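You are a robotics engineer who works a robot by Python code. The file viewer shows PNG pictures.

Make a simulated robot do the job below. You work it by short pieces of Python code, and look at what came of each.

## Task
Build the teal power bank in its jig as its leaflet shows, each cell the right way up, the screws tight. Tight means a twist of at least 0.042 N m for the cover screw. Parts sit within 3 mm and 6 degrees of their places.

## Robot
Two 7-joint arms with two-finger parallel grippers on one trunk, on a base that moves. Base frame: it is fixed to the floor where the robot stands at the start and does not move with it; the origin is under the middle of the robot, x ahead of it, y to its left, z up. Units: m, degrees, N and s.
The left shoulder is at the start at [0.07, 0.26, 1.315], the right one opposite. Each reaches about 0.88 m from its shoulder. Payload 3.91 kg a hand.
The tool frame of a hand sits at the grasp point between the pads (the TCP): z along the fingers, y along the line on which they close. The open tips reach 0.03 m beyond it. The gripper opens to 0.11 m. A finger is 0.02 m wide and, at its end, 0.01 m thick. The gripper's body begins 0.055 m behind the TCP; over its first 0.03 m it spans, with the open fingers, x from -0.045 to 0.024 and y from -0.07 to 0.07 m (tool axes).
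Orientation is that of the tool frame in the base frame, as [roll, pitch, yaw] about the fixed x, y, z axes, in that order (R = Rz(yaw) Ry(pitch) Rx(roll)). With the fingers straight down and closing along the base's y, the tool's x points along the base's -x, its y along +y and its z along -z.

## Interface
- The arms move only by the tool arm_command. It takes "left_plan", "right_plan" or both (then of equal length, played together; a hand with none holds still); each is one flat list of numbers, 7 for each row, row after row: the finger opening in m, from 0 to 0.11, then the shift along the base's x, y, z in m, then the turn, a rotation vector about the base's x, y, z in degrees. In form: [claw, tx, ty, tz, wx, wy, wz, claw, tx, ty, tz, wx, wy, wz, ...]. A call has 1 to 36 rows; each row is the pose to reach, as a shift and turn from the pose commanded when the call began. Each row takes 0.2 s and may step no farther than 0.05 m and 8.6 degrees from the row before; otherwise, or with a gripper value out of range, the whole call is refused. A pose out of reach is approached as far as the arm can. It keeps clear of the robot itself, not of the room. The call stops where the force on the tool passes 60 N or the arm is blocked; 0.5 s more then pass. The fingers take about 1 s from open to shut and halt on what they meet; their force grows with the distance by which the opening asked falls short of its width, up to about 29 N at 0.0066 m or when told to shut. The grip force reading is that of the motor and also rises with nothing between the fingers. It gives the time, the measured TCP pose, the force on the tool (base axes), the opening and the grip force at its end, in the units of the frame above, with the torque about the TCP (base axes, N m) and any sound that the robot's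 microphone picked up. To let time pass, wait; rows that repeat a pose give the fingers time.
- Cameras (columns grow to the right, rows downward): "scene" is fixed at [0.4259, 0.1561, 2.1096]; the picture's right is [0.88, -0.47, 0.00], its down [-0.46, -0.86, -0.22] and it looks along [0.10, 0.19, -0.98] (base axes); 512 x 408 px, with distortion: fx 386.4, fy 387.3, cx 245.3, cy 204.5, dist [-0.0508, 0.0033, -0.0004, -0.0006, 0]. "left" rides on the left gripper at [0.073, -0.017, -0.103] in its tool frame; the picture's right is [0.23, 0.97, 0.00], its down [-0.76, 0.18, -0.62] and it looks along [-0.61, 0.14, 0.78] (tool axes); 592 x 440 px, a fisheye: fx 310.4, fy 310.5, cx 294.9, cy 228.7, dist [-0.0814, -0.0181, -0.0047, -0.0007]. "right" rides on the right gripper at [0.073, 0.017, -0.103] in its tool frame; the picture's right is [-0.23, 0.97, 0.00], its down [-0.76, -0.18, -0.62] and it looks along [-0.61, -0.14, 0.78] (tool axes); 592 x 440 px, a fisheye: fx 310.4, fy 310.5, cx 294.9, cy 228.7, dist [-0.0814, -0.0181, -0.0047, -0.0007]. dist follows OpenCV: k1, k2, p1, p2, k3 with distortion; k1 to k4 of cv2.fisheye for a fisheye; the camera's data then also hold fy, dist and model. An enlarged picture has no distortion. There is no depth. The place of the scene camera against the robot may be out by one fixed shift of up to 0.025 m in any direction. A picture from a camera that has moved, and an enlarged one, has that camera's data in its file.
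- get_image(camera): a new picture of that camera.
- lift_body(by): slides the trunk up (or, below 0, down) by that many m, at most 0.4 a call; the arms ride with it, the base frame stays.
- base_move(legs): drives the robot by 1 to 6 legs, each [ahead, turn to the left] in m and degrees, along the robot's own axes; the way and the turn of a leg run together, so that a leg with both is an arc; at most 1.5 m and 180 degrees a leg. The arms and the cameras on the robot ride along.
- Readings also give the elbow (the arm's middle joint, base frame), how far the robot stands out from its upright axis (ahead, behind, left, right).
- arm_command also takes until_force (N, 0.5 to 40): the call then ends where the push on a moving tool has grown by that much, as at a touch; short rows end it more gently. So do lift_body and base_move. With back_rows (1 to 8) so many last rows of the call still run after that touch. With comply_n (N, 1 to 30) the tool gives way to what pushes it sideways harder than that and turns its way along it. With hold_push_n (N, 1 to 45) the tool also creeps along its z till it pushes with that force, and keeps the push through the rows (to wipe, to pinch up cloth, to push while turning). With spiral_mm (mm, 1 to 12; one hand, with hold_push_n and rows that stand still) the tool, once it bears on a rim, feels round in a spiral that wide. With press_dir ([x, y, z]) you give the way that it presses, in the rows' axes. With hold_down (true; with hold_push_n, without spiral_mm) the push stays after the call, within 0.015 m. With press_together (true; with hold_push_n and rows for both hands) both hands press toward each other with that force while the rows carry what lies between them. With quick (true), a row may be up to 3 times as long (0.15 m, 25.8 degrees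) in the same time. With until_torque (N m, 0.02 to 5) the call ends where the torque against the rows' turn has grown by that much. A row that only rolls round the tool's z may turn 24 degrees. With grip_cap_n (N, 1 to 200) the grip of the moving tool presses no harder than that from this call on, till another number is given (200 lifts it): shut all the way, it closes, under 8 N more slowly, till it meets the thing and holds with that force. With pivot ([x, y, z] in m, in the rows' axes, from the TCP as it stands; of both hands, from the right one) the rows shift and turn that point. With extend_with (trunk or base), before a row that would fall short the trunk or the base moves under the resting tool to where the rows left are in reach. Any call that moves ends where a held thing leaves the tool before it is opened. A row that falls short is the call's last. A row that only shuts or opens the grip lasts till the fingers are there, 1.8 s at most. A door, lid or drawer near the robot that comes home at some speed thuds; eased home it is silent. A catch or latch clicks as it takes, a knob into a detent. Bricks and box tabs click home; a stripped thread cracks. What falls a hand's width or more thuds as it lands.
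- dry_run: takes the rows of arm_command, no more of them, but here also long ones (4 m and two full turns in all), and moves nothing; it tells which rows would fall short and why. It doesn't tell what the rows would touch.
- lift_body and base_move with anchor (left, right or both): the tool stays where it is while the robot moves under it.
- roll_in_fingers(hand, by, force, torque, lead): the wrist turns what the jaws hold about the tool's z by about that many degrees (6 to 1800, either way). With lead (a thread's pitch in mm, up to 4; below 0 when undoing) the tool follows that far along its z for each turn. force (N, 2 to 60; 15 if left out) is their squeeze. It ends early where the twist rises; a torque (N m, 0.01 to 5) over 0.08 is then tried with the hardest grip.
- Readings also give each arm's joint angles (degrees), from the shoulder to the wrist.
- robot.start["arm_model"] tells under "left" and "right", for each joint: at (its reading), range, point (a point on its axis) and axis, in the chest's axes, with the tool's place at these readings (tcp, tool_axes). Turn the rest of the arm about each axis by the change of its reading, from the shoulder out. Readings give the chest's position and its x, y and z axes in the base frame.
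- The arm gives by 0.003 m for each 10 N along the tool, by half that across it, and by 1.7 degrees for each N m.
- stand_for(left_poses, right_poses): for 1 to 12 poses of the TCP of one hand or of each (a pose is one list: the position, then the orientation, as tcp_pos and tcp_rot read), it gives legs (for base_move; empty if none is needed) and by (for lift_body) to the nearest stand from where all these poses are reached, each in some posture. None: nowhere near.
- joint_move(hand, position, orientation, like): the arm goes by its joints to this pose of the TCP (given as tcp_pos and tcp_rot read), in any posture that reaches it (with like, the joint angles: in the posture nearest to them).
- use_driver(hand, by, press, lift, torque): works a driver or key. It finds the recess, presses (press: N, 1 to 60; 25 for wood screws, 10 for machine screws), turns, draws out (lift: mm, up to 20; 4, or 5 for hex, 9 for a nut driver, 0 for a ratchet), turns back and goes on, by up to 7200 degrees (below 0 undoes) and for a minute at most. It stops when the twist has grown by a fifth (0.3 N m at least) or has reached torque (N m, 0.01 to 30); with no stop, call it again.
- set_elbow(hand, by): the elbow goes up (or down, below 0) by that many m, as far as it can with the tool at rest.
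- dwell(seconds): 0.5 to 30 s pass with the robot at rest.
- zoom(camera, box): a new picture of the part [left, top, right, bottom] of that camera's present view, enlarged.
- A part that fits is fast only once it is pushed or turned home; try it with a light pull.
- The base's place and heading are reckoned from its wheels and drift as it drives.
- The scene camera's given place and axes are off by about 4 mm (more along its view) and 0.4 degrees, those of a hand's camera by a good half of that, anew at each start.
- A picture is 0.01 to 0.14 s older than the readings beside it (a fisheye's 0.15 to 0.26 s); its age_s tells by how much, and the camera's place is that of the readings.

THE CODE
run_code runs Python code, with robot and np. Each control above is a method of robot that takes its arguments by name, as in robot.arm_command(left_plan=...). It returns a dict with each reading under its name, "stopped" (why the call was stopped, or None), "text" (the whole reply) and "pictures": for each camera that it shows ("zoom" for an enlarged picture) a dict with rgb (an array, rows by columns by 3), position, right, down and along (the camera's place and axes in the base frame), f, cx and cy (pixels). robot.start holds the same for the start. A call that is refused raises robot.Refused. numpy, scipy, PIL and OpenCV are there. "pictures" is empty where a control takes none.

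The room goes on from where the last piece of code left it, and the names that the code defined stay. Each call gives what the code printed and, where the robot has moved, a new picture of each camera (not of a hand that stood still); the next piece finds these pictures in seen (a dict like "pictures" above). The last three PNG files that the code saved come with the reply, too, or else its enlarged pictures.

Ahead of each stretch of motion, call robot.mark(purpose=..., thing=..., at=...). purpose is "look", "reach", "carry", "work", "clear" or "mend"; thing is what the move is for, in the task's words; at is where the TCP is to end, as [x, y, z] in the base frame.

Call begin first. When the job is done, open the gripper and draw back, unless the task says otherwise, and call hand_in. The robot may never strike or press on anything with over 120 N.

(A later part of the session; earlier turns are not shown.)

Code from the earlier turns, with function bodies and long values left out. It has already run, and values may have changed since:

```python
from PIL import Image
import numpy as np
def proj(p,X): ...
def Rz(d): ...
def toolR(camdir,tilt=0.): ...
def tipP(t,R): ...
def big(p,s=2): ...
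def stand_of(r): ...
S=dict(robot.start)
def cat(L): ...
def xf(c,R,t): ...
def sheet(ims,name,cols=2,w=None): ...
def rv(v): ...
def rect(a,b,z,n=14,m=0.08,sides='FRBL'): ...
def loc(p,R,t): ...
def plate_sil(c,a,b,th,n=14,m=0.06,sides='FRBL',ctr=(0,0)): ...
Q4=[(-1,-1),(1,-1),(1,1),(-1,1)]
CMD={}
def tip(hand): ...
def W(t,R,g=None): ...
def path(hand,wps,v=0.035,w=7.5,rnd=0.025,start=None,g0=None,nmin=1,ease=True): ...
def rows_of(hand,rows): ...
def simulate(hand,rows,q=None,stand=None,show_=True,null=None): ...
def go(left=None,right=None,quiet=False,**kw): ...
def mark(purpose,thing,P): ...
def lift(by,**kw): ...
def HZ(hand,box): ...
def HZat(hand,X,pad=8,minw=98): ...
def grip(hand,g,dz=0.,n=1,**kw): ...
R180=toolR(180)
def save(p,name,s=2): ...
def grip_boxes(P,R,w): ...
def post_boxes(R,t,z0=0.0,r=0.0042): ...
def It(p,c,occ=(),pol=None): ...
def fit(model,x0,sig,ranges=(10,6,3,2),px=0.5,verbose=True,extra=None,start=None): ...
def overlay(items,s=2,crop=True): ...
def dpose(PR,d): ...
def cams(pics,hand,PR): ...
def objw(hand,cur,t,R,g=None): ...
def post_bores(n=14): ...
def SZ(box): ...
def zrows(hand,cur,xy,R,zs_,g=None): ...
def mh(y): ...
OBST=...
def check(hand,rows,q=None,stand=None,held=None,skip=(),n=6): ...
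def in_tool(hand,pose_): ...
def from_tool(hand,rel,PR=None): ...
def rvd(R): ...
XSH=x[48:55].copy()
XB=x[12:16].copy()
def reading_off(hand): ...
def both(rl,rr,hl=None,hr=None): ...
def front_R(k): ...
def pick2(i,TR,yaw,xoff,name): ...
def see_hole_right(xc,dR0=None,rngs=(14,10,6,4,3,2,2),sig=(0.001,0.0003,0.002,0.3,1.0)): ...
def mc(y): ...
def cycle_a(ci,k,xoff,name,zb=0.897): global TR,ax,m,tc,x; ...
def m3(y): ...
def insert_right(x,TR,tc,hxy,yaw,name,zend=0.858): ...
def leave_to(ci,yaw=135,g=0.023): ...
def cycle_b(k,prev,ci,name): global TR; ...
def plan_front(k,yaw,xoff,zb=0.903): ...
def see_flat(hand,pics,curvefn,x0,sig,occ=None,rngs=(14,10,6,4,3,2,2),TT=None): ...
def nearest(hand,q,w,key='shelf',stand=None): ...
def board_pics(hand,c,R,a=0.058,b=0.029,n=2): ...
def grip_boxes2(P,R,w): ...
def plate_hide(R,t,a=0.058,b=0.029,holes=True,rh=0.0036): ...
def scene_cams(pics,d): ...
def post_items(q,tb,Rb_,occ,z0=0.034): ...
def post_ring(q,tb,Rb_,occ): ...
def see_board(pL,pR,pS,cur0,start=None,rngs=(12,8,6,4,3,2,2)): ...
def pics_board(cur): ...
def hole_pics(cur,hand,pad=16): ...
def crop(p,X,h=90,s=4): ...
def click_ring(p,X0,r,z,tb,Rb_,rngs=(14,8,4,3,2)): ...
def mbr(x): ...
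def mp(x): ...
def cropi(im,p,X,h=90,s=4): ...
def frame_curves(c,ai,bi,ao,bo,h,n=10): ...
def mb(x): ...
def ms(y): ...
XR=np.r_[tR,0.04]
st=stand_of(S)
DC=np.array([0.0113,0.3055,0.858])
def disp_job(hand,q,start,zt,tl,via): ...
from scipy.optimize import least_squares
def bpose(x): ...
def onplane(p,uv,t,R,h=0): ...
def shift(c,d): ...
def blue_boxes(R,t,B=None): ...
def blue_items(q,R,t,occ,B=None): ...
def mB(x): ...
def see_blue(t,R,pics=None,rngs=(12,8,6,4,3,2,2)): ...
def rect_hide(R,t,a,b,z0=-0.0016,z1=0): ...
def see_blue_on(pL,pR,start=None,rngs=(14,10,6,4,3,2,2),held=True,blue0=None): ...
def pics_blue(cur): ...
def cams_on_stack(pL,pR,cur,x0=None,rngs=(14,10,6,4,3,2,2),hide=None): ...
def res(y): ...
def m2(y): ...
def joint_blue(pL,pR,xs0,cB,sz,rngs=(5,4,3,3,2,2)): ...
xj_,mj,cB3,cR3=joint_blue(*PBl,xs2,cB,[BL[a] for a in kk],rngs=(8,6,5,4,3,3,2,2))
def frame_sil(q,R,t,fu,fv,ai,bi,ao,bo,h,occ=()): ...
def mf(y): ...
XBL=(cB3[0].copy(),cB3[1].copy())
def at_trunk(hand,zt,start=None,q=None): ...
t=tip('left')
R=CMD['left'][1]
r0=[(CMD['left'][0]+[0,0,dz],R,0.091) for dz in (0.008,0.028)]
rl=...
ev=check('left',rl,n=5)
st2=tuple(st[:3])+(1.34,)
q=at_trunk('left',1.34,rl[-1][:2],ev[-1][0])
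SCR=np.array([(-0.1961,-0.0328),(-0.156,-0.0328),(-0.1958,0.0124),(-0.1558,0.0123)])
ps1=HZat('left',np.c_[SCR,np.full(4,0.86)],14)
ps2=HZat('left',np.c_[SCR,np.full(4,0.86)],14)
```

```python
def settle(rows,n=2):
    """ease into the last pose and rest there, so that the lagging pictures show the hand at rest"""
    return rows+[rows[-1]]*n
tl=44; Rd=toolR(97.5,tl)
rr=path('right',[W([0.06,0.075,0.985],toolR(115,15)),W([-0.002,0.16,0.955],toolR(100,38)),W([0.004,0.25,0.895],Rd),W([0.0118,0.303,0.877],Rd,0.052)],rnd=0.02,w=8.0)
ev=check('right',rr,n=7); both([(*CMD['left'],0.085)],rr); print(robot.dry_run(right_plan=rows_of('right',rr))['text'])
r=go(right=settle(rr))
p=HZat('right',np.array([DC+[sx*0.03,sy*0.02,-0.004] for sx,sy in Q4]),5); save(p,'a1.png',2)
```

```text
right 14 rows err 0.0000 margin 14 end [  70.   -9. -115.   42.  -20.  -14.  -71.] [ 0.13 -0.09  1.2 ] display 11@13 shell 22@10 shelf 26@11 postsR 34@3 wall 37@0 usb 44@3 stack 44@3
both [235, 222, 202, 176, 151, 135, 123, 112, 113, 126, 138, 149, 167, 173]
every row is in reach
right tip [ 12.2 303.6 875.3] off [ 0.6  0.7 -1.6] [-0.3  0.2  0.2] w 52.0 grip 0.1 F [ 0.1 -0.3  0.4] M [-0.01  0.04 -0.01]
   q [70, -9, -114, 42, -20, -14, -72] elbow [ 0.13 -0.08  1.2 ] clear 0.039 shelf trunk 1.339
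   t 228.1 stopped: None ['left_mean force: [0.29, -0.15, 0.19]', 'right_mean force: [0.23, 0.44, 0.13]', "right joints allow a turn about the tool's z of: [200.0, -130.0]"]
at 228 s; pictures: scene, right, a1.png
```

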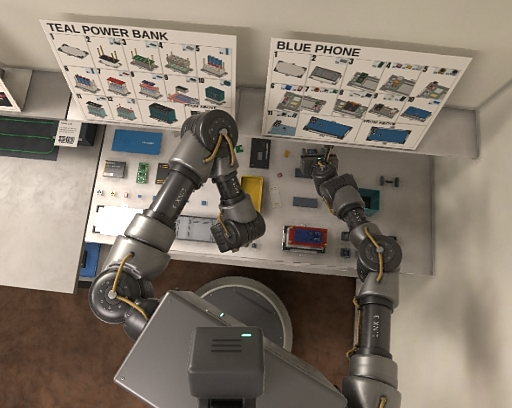

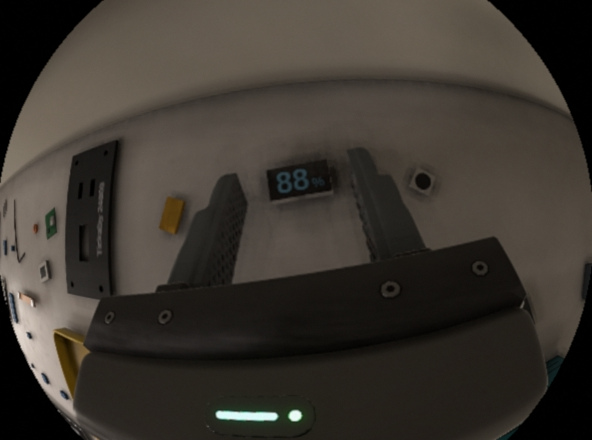

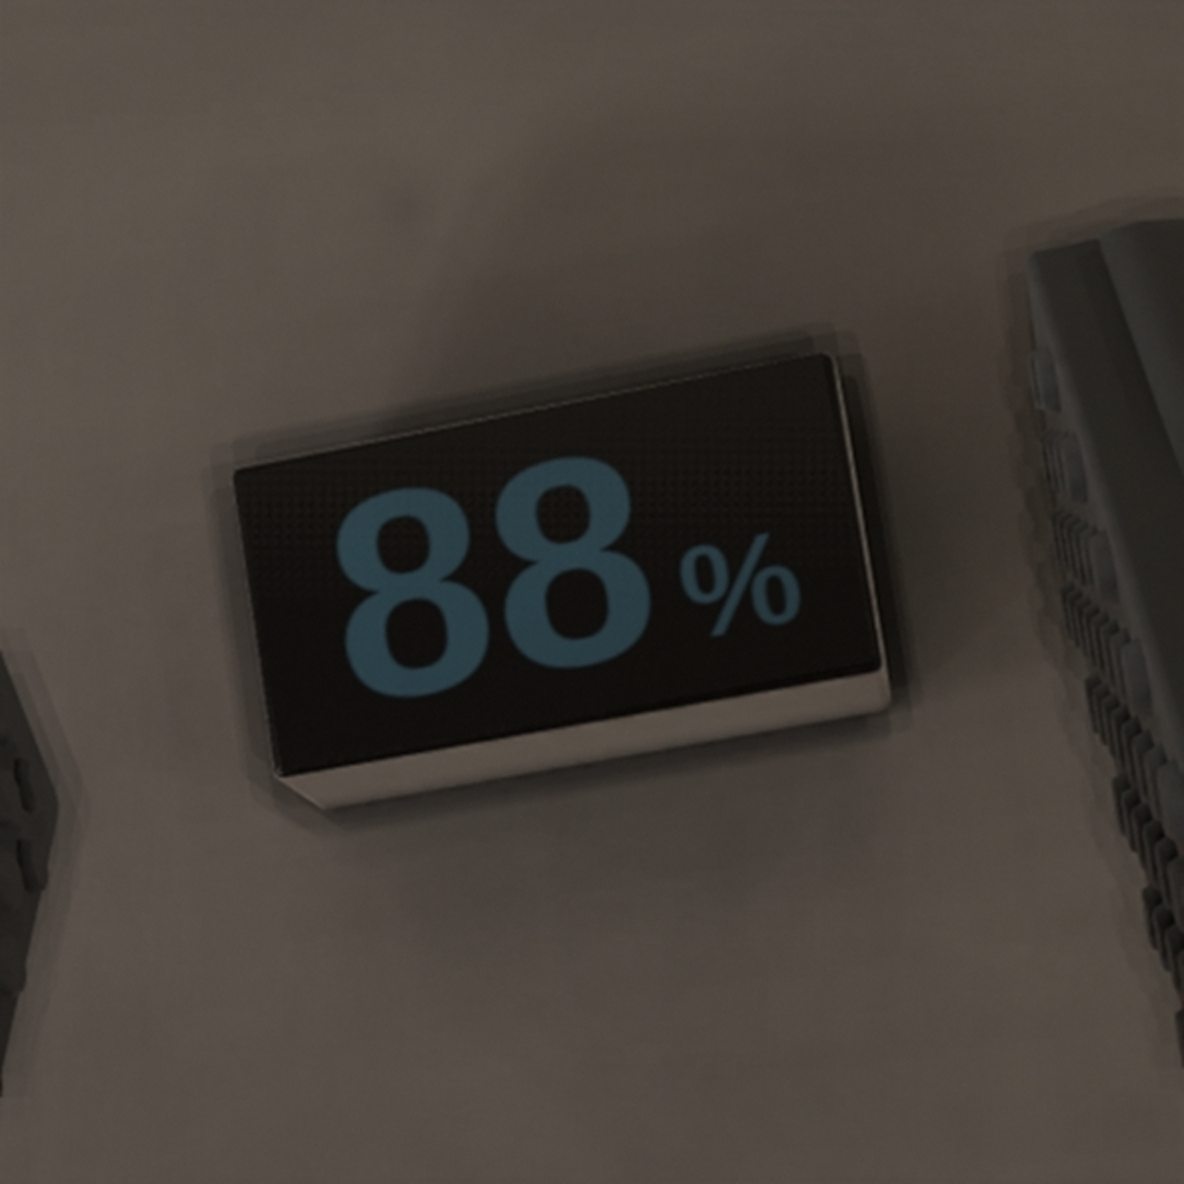

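```python
pd_=p; UV=np.array([(277,778),(884,668),(834,352),(234,470),(327,812),(892,706)])/2-0.25
def res(x):
    R=Rz(x[3]); X=x[:3]+np.array([[sx*x[4],sy*x[5],0] for sx,sy in Q4]+[[-x[4],-x[5],-x[6]],[x[4],-x[5],-x[6]]])@R.T
    return np.r_[(proj(pd_,X)-UV).ravel(),(x[2]-x[6]-0.8516)/0.0005]
s=least_squares(res,[*DC,7.5,0.017,0.009,0.011],x_scale=[1e-3]*3+[1]+[1e-3]*3); xD=s.x; print(xD.round(4),s.fun.round(1))
pcv=HZat('right',np.array([[-0.165+sx*0.036,0.293+sy*0.066,0.853] for sx,sy in Q4]),8); Image.fromarray(np.clip(big(pcv,2)*1.8,0,255).astype(np.uint8)).save('a1.png')
```

```text
[0.0119 0.3051 0.8632 6.8286 0.0167 0.0087 0.0116] [ 0.6 -0.2  0.5 -0.6 -0.8 -0.2  0.1  0.3 -0.8 -0.5  0.4  1.3 -0. ]
at 228 s; pictures: a1.png
```

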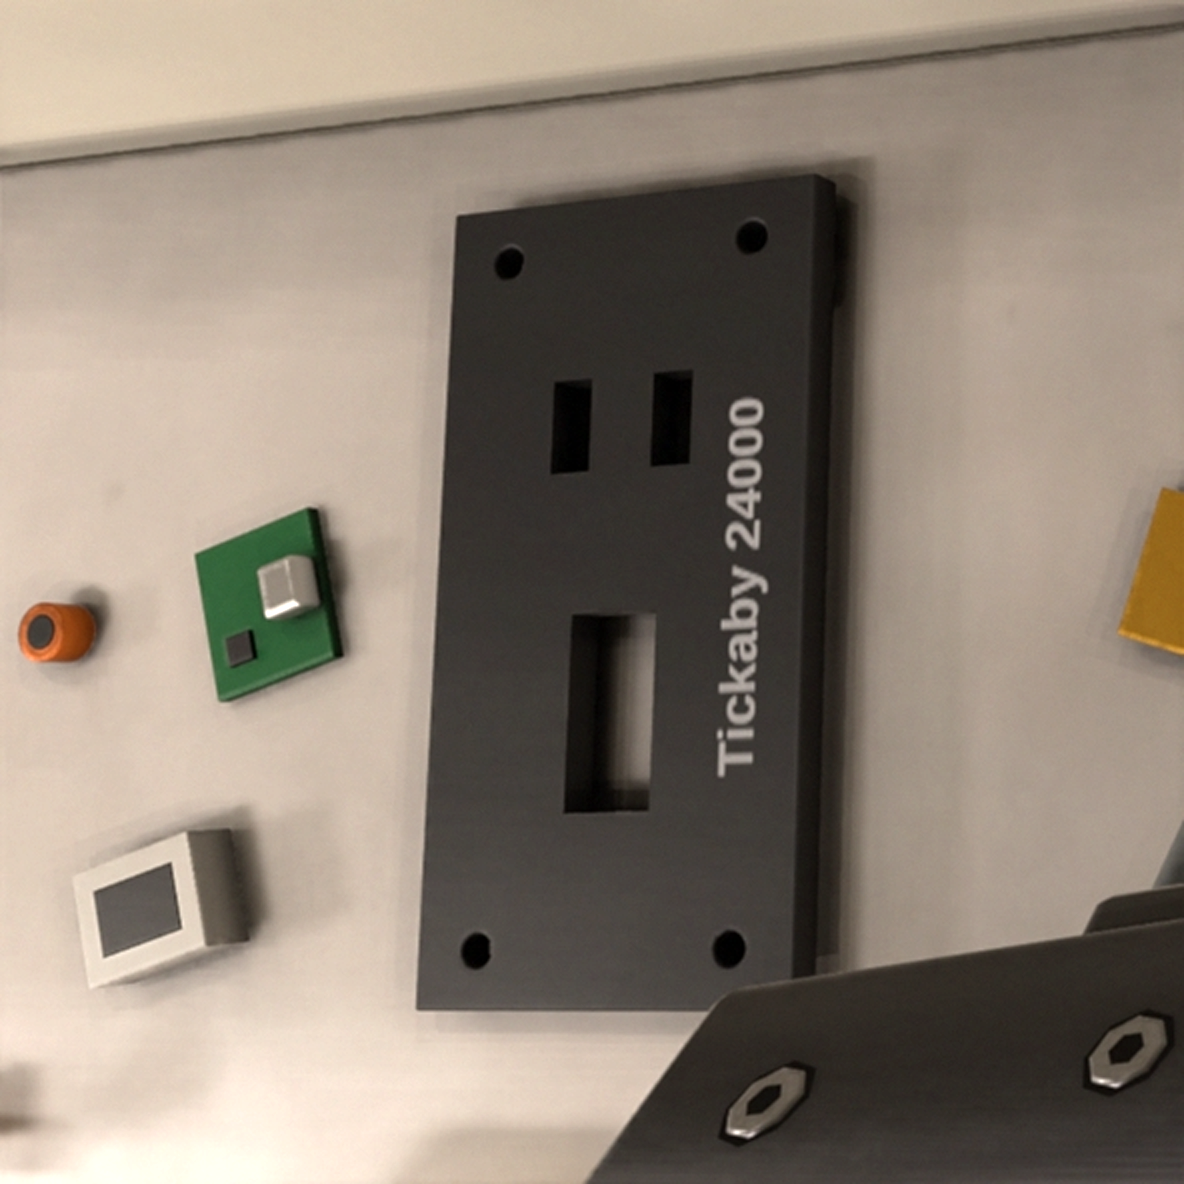

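```python
Rdz=Rz(xD[3]); Rg=Rdz@toolR(90,44); tg=xD[:3]+Rdz@[0,0.0067,-xD[6]+0.0104]; print(tg)
rr=path('right',[W(tg,Rg,0.044)],v=0.007); check('right',rr,skip=('display',),n=3)
mark('reach','display',tipP(tg,Rg)); r=go(right=rr,until_force=4,quiet=True); print(r['stopped'])
if not r['stopped']: r=grip('right',0.0)
DP=dict(a=xD[4],b=xD[5],h=xD[6])
def disp_items(q,R,t,occ,D=None):
    D=D or DP; c=loc(q,R,t); a,b,h_=D['a'],D['b'],D['h']; near={'F':c[1]<-b,'B':c[1]>b,'L':c[0]<-a,'R':c[0]>a}
    L=[rect(a,b,0,12,0.08)]+[rect(a,b,-h_,12,0.08,s) for s in 'FRBL' if near[s]]
    return [It(q,xf(cat(L),R,t),occ)]
p=HZat('right',np.array([xD[:3]+[sx*0.022,sy*0.012,-0.004] for sx,sy in Q4]),5); gb=grip_boxes(*CMD['right'],S['right_width']+0.002)
def md(y): return disp_items(p,rv(y[3:6])@Rdz,xD[:3]+y[:3],gb)
y,sd=fit(md,np.zeros(6),[0.001]*3+[0.5,0.3,0.5],ranges=(12,8,5,3,2,2)); print(y*1000,sd*1000); curD=(xD[:3]+y[:3],rv(y[3:6])@Rdz); sheet(overlay(md(y)),'a1.png',1,800)
```

```text
[0.0112 0.3118 0.862 ]
right 4 rows err 0.0000 margin 10 end [  68.  -13. -115.   33.  -19.  -11.  -73.] [ 0.1  -0.09  1.19] shell 36@0 shelf 40@0 bench 52@3
None
right tip [ 10.8 312.2 861.4] off [-0.2  0.6 -0.5] [-0.4  0.3  0.3] w 33.0 grip 28.7 F [-0.1  1.1 -0.7] M [-0.04  0.02 -0.01]
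   q [68, -13, -115, 32, -20, -9, -74] elbow [ 0.1  -0.09  1.19] clear 0.052 bench trunk 1.339
   t 230.6 stopped: None ['left_mean force: [-0.17, 0.28, -0.14]', 'right_mean force: [0.07, 0.3, 0.11]', "right joints allow a turn about the tool's z of: [190.0, -130.0]"]
fit: 46 edges, median 0.13 px, inliers 96% | 46:0.13
[  0.2224   0.0749   0.2249 644.9063 -54.6783 393.1014] [  0.0649   0.0423   0.2108 147.4059 288.2465  97.076 ]
at 231 s; pictures: scene, right, a1.png
```

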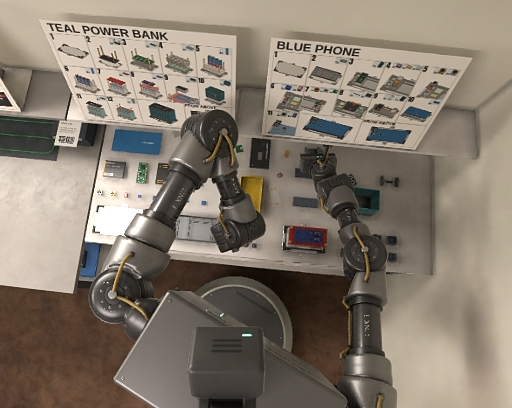

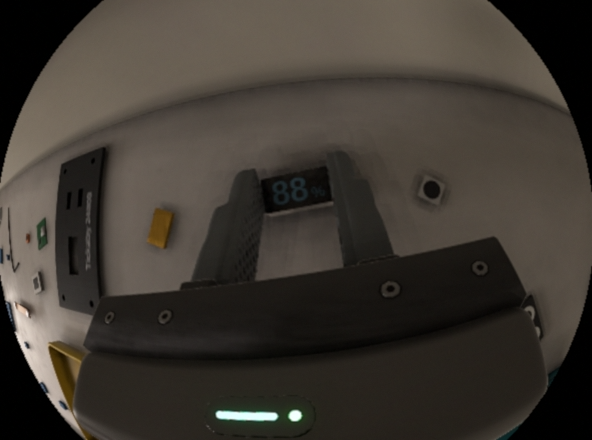

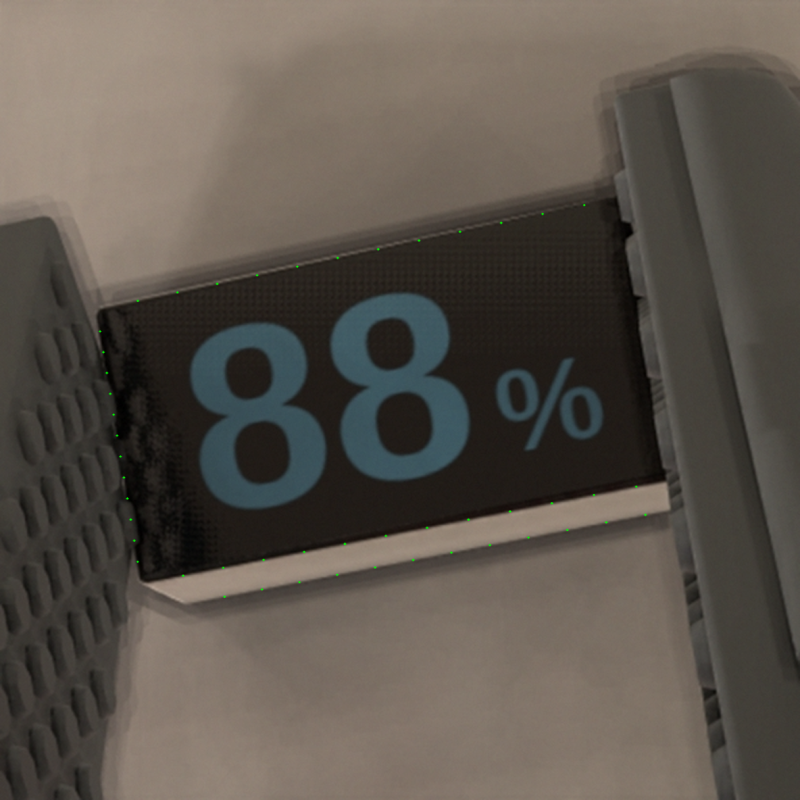

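```python
curD=(curD[0],Rz(xD[3]+0.39)@rv([0.4,0,0])); disp_in=in_tool('right',curD); FC=XBL[0]+[-0.018,0,0]; print(FC)
hp=np.array([disp_in[0]+disp_in[1]@[a,b,-0.012] for a in (-0.017,0.017) for b in (-0.009,0.009)])
wp=[objw('right',curD,curD[0]+[-0.002,-0.01,0.015],curD[1]),objw('right',curD,[-0.006,0.20,0.918],Rz(4)),objw('right',curD,[FC[0],0.09,0.978],Rz(1)),objw('right',curD,[FC[0],FC[1]+0.003,0.972],Rz(0))]
rr=path('right',wp,v=0.03,rnd=0.012)+zrows('right',curD,FC[:2],Rz(0),[0.963,0.956,0.9535,0.9535,0.9535])
ev=check('right',rr,held=hp,skip=('display',),n=7); both([(*CMD['left'],0.085)],rr); d=robot.dry_run(right_plan=rows_of('right',rr))['text']; print(d)
if d.startswith('every'):
    mark('carry','display',rr[-1][0]); r=go(right=rr)
    cur=from_tool('right',disp_in)
    pR=[HZat('right',np.array([FC+[sx*0.03,sy*0.022,0.005] for sx,sy in Q4]),4),HZat('right',np.array([XBL[0]+[sx*0.06,sy*0.03,0.005] for sx,sy in Q4]),4)]
    pL=[HZat('left',np.array([FC+[sx*0.03,sy*0.022,z] for sx,sy in Q4 for z in (0,0.02)]),6)]
    sheet([np.clip(big(p,2)*1.3,0,255).astype(np.uint8) for p in pR+pL],'a1.png',3,590)
```

```text
[-0.0134  0.0018  0.9334]
right 18 rows err 0.0000 margin 0 end [  85.   -8. -125.  124.  -82.  -64.   27.] [ 0.15 -0.07  1.29] stack 5@15 postsL 6@14 usb 11@15 shelf 24@2 shell 27@2 postsR 37@15 bench 60@0
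both [170, 157, 138, 123, 113, 99, 87, 83, 76, 72, 72, 68, 69, 67, 67, 67, 67, 67]
every row is in reach
right tip [-13.4   7.8 950.7] off [ 0.3 -0.5 -1.3] [-0.3  0.2  0.1] w 33.0 grip 29.1 F [ 0.3 -0.1 -0.2] M [ 0.01 -0.02  0.02]
   q [87, -8, -128, 123, -76, -64, 24] elbow [ 0.15 -0.07  1.3 ] clear 0.142 bench trunk 1.342
   t 234.5 stopped: None ['left_mean force: [0.19, -0.11, -0.29]', 'right_mean force: [-0.47, 0.32, -0.23]', "right joints allow a turn about the tool's z of: [150.0, -200.0]"]
at 234 s; pictures: scene, right, a1.png
```

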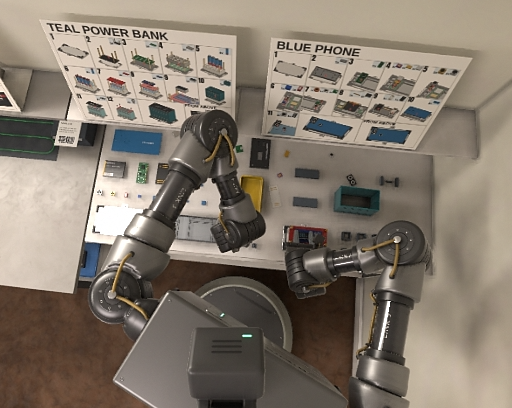

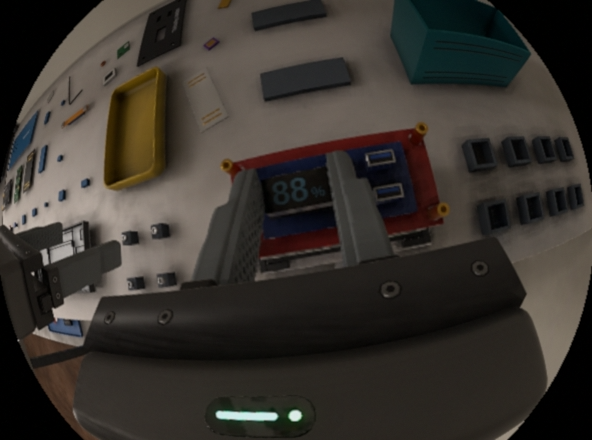

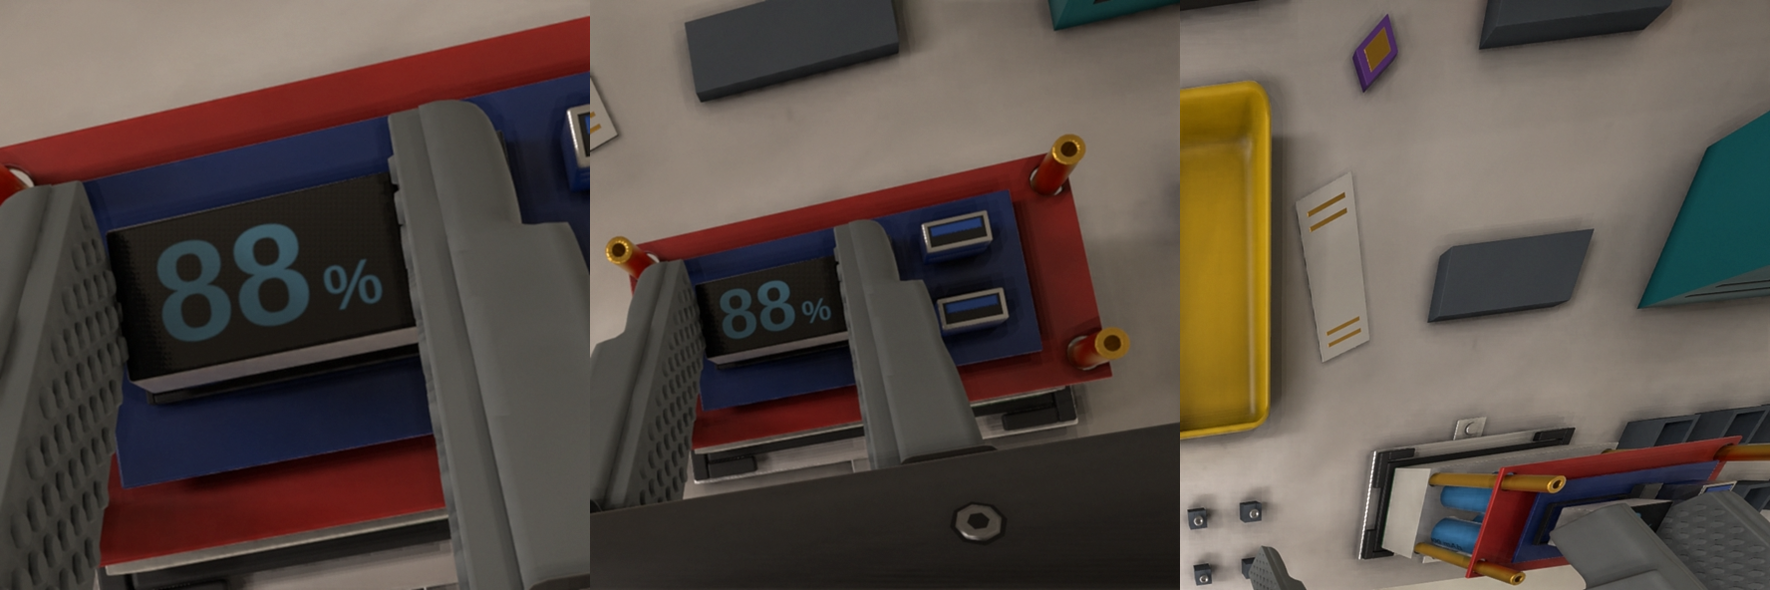

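```python
pL=[HZ('left',[530,135,592,235])]; print(pL[0]['f'],pL[0]['rgb'].shape)
def stack_top_items(q,occ,with_red=True):
    tb=XB[:3]; Rb_=Rz(XB[3]); t,R=XBL; pbx=post_boxes(Rb_,tb,0.071); bb=rect_hide(R,t,0.0428,0.0208)+blue_boxes(R,t)
    out=blue_items(q,R,t,occ+pbx)[::2]+post_items(q,tb,Rb_,occ+bb,0.074)+[It(q,xf(post_bores(),Rb_,tb),occ+bb)]
    if with_red: out.append(It(q,xf(plate_sil(loc(q,Rz(XR[3]),XR[:3]),0.05765,0.0288,0.0016,30),Rz(XR[3]),XR[:3]),occ+bb+pbx))
    return out
def see_disp(pR,pL,start=None,rngs=(16,12,8,6,4,3,2,2)):
    dl=reading_off('left')*[0.7,0.7,1,0.8,0.8,0.8]; dr=reading_off('right')*[0.7,0.7,1,0.8,0.8,0.8]
    def poses(x):
        TR=dpose(CMD['right'],x[:6]); t,R=from_tool('right',disp_in,TR); return TR,dpose(CMD['left'],x[6:12]),t+x[12:15],rv(x[15:18])@R
    def m(x):
        TR,TL,t,R=poses(x); gb=grip_boxes2(*TR,S['right_width']+0.001)+grip_boxes(*TL,S['left_width']); db=rect_hide(R,t,0.0174,0.0094,-0.0122,0.0003); out=[]
        for q in cams(pR,'right',TR)+cams(pL,'left',TL):
            out+=stack_top_items(q,gb+db)+disp_items(q,R,t,gb+post_boxes(Rz(XB[3]),XB[:3],0.071))
        return out
    x,sd=fit(m,np.r_[dr,dl,np.zeros(6)],[0.002]*3+[0.3]*3+[0.002]*3+[0.3]*3+[0.0003,0.0003,0.0006,0.4,0.2,0.3],ranges=rngs,start=start)
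    TR,TL,t,R=poses(x); b=t+R@[0,0,-0.012]; print((x*1000).round(2)); print('display bottom vs frame',((b-FC)*1000).round(2),rvd(R@XBL[1].T).round(2),'sd',(sd[:3]*1000).round(2),(sd[12:15]*1000).round(2)); return x,m,(t,R)
x,m,cD=see_disp(pR,pL); sheet(overlay(m(x)),'a1.png',3,590)
```

```text
270.6 (592, 592, 3)
fit: 774 edges, median 0.29 px, inliers 86% | 9:0.60 3:0.39 3:1.31 34:0.09 45:0.19 48:0.47 35:0.17 147:0.36 42:0.49 67:0.06 48:0.18 44:0.40 11:0.52 118:0.22 28:0.51 67:0.84 25:0.24
[   0.03   -0.8    -2.92   72.19   62.09  175.84    0.38   -0.24   -2.77 -141.85 -118.56  166.82   -0.12    0.04   -0.7  -231.68   38.88    6.21]
display bottom vs frame [-0.18 -0.77  4.49] [0.19 0.15 0.16] sd [0.08 0.06 0.09] [0.04 0.03 0.1 ]
at 234 s; pictures: a1.png
```

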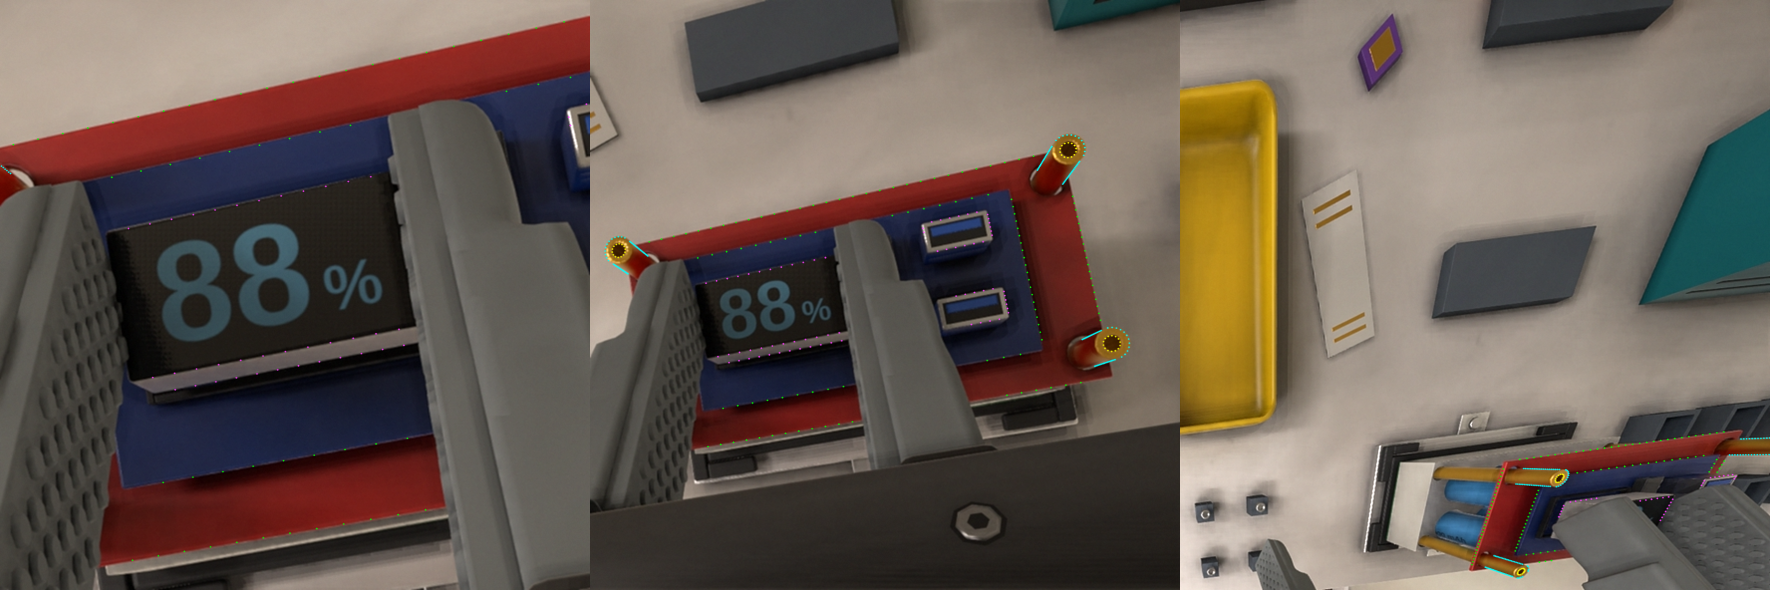

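```python
rows=zrows('right',cD,FC[:2],XBL[1],FC[2]+0.012+np.array([0.0042,0.0033,0.0022,0.001,-0.0003,-0.0017,-0.003,-0.0043]))
c0=CMD['right'][0][2]; mark('carry','display, into its frame',rows[4][0]); r=go(right=rows,until_force=6); print('bottom above blue ~',4.49-(c0-CMD['right'][0][2])*1000)
pR=[HZat('right',np.array([FC+[sx*0.03,sy*0.022,0.005] for sx,sy in Q4]),4),HZat('right',np.array([XBL[0]+[sx*0.06,sy*0.03,0.005] for sx,sy in Q4]),4)]; pL=[HZ('left',[530,135,592,235])]
x0=x.copy(); x0[:6]=reading_off('right')*[0.7,0.7,1,0.8,0.8,0.8]
x,m,cD=see_disp(pR,pL,start=x0); sheet(overlay(m(x)),'a1.png',3,590)
```

```text
right tip [-13.9   9.1 946.4] off [ 0.  -0.2 -0.1] [-0. -0.  0.] w 33.0 grip 28.9 F [ 0.4 -0.7  1.6] M [0.05 0.02 0.  ]
   q [86, -7, -128, 122, -75, -64, 21] elbow [ 0.15 -0.07  1.3 ] clear 0.139 bench trunk 1.342
   t 236.4 stopped: stopped in row 7 (right hand): the force on the tool changed by as much as was asked; the commanded pose now lies on the row's line, as far along as the tool got ["right joints allow a turn about the tool's z of: [150.0, -200.0]", 'heard: snap', "stopped in row 7 (right hand): the force on the tool changed by as much as was asked; the commanded pose now lies on the row's line, as far along as the tool got"]
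bottom above blue ~ -0.9363365425748498
fit: 746 edges, median 0.32 px, inliers 79% | 9:0.27 6:0.59 6:0.40 34:0.14 34:0.32 46:1.82 35:1.08 150:0.35 42:0.27 68:0.45 36:0.21 43:0.15 10:0.36 115:0.23 27:0.60 65:0.80 20:0.37
[   0.17   -1.04   -1.75  400.83  159.9   154.49    0.12   -0.5    -3.73 -352.7  -163.62  138.65   -0.14    0.12   -1.1   114.78   39.62  -12.35]
display bottom vs frame [-0.46  0.07 -0.16] [0.59 0.44 0.22] sd [0.08 0.06 0.09] [0.26 0.04 0.16]
at 236 s; pictures: scene, right, a1.png
```

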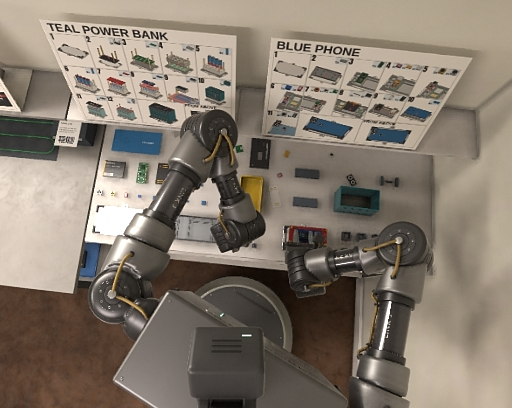

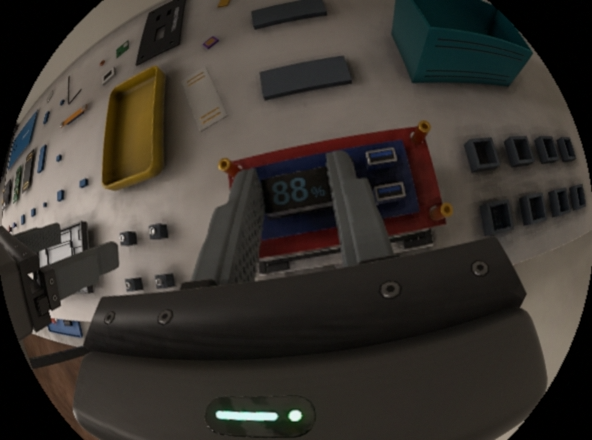

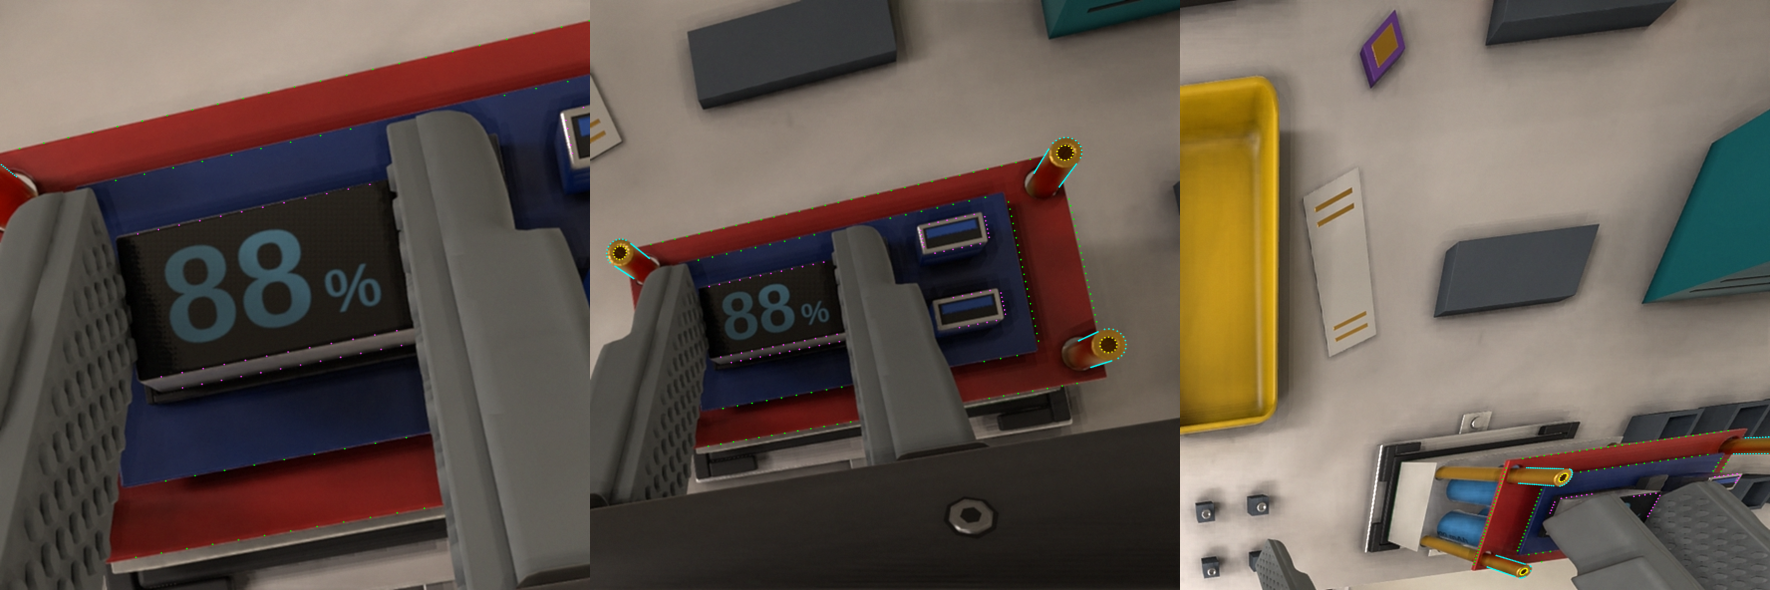

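```python
a=HZ('left',[455,95,535,215]); b=HZ('right',[380,0,540,100]); c=SZ([275,212,340,262]); d=SZ([325,175,390,225])
sheet([np.clip(big(q,2)*1.7,0,255).astype(np.uint8) for q in (a,b)],'a1.png',2,890); sheet([np.clip(big(q,2)*1.3,0,255).astype(np.uint8) for q in (c,d)],'a2.png',2,890)
print(XSH)
import os,glob; print(os.getcwd(),len(glob.glob('*')),sorted(glob.glob('*'))[:10])
```

```text
[ 0.1587  0.1374  0.9329 -1.3508  0.062   0.0338  0.0844]
/workdir/runs/start0 6 ['a1.png', 'a2.png', 'a3.png', 'now.json', 'pics', 'printed.txt']
at 236 s; pictures: a1.png, a2.png
```

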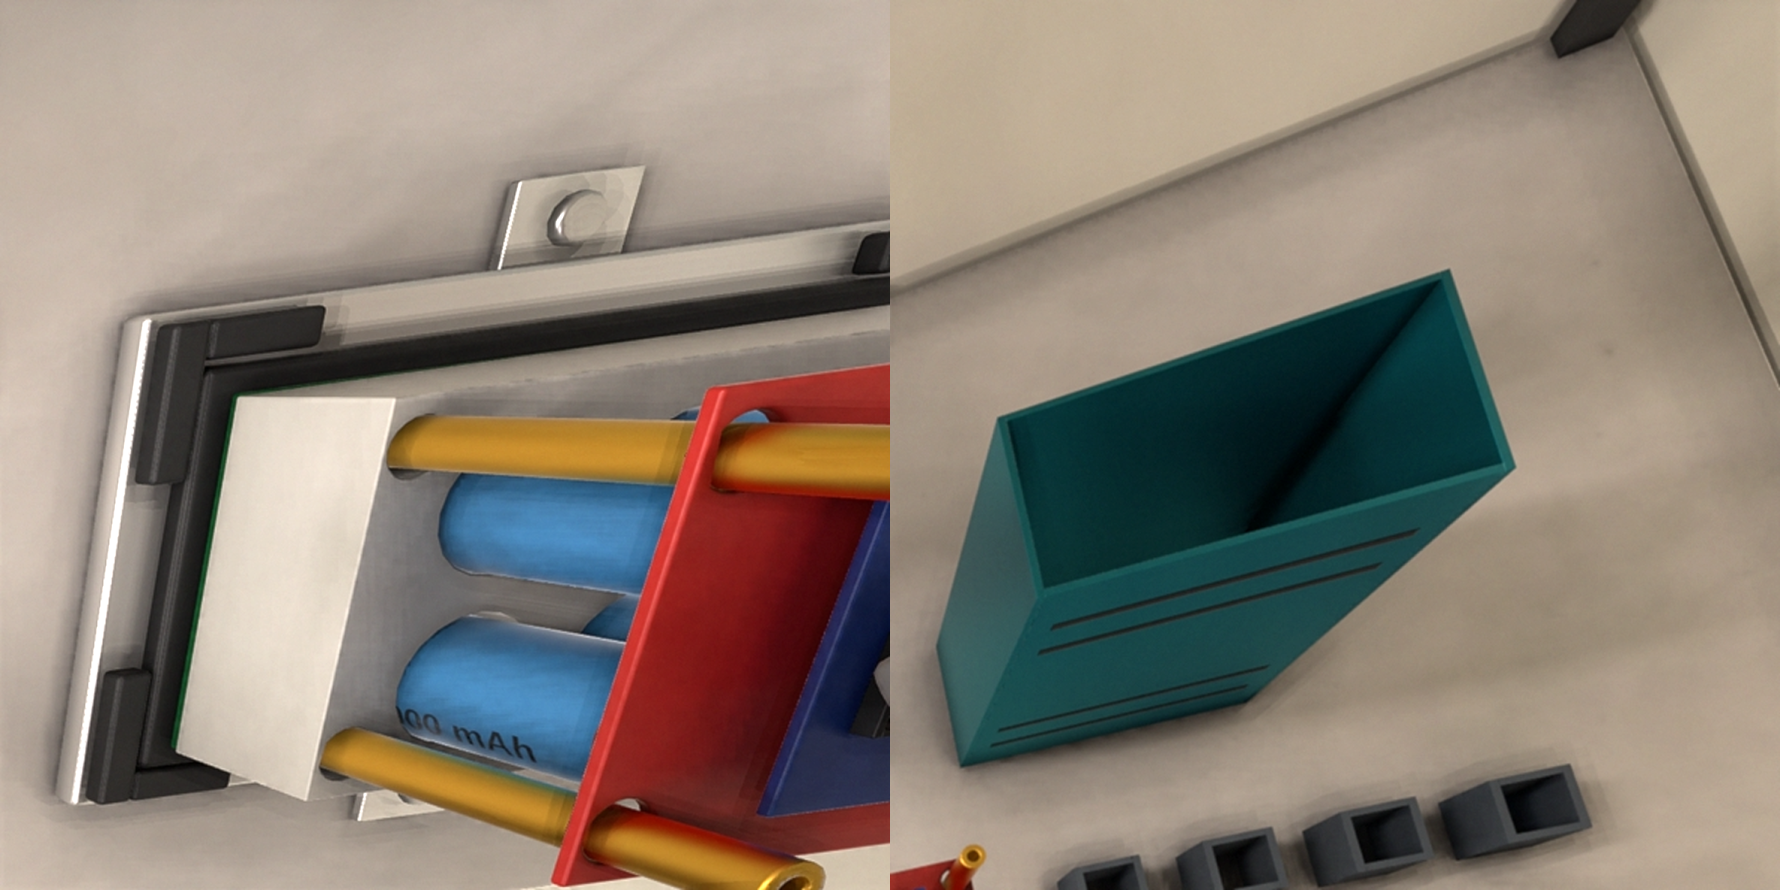

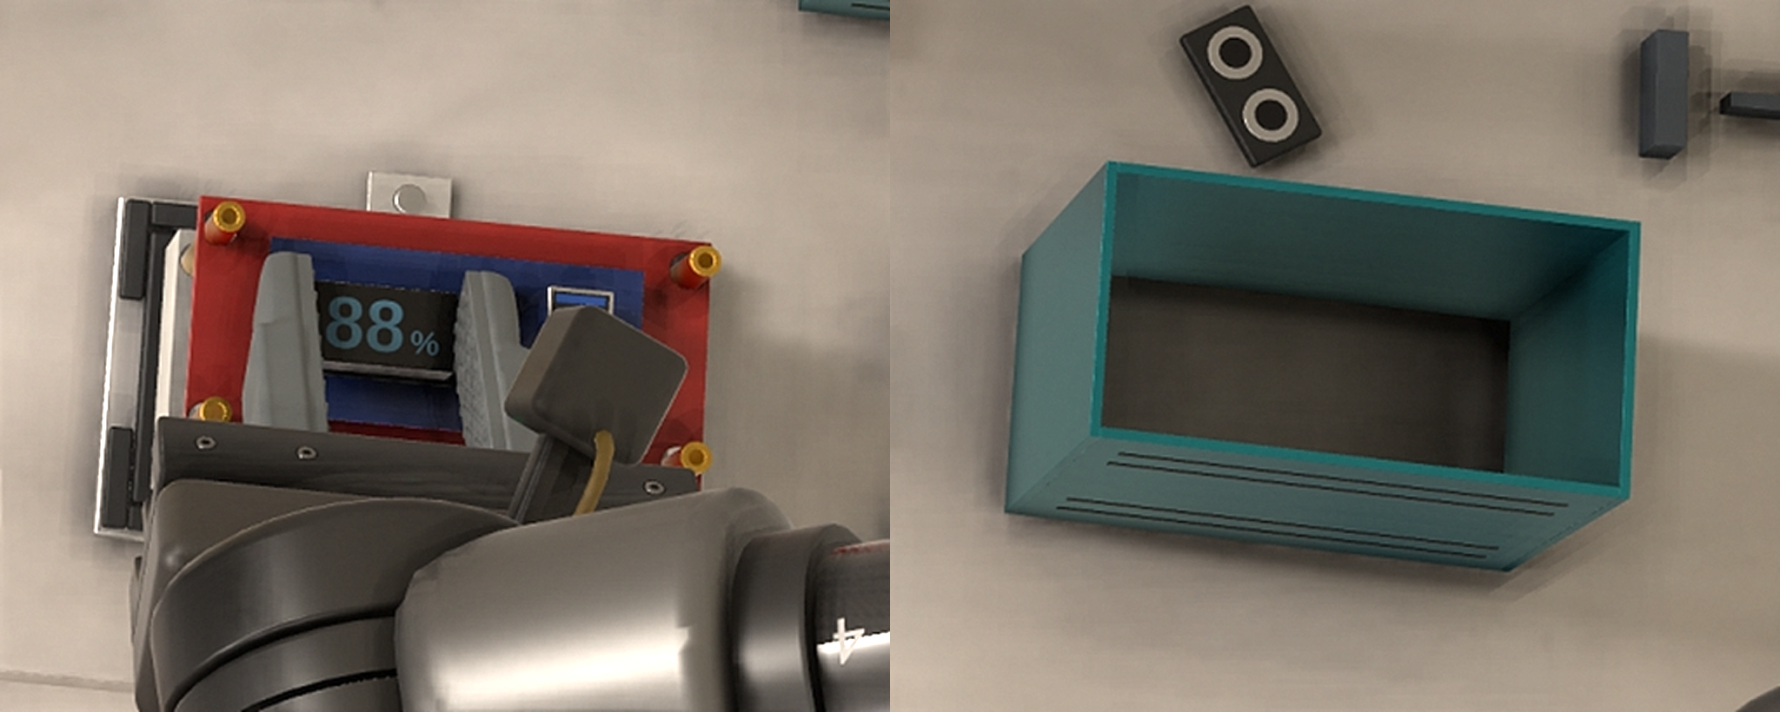

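```python
OBST['usb']=([-0.032,-0.011,0.847],[0.038,0.015,0.9465])
t=tip('right'); R=CMD['right'][1]; Rs=toolR(180+XSH[3])
r0=[(CMD['right'][0]+[0,0,dz],R,0.042) for dz in (0.007,0.022)]
rr=r0+path('right',[W([t[0]+0.002,t[1]+0.006,0.98],R,0.042),W([0.07,0.085,0.99],toolR(135,12),0.075),W([XSH[0],XSH[1],0.965],Rs,0.09),W([XSH[0],XSH[1],0.948],Rs,0.09)],rnd=0.012,w=8.2,start=r0[-1][:2],g0=0.042)
ev=check('right',rr,n=7); both([(*CMD['left'],0.085)],rr); d=robot.dry_run(right_plan=rows_of('right',rr))['text']; print(d)
if d.startswith('every'):
    mark('clear','display',rr[2][0]); grip('right',0.042,quiet=True); print(S['right_width'])
    mark('reach','shell',tipP([XSH[0],XSH[1],0.91],Rs)); r=go(right=settle(rr))
    p=HZat('right',np.array([[XSH[0]+sx*0.064,XSH[1]+sy*0.036,z] for sx,sy in Q4 for z in (0.85,0.935)]),5); Image.fromarray(np.clip(big(p,2)*1.5,0,255).astype(np.uint8)).save('a1.png')
```

```text
right 17 rows err 0.0000 margin 5 end [  97.   -2. -138.   62.  -48.   27. -132.] [ 0.19 -0.08  1.36] usb -2@0 postsL 1@0 stack 9@0 shell 15@16 shelf 30@15 postsR 30@4 leaf 57@16
both [69, 71, 75, 86, 101, 117, 133, 150, 164, 174, 180, 187, 196, 205, 216, 224, 224]
every row is in reach
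0.0419
right tip [158.3 138.3 946.4] off [-0.4  0.9 -1.6] [-0.   0.  -0.2] w 90.3 grip 0.0 F [ 0.1 -0.3  0.5] M [-0.03 -0.02  0.01]
   q [94, -1, -130, 59, -56, 23, -138] elbow [ 0.2  -0.08  1.35] clear 0.034 shelf trunk 1.339
   t 241.5 stopped: None ['left_mean force: [0.11, 0.19, 0.06]', 'right_mean force: [0.11, 0.33, 0.1]', "right joints allow a turn about the tool's z of: [330.0, -40.0]"]
at 242 s; pictures: scene, right, a1.png
```

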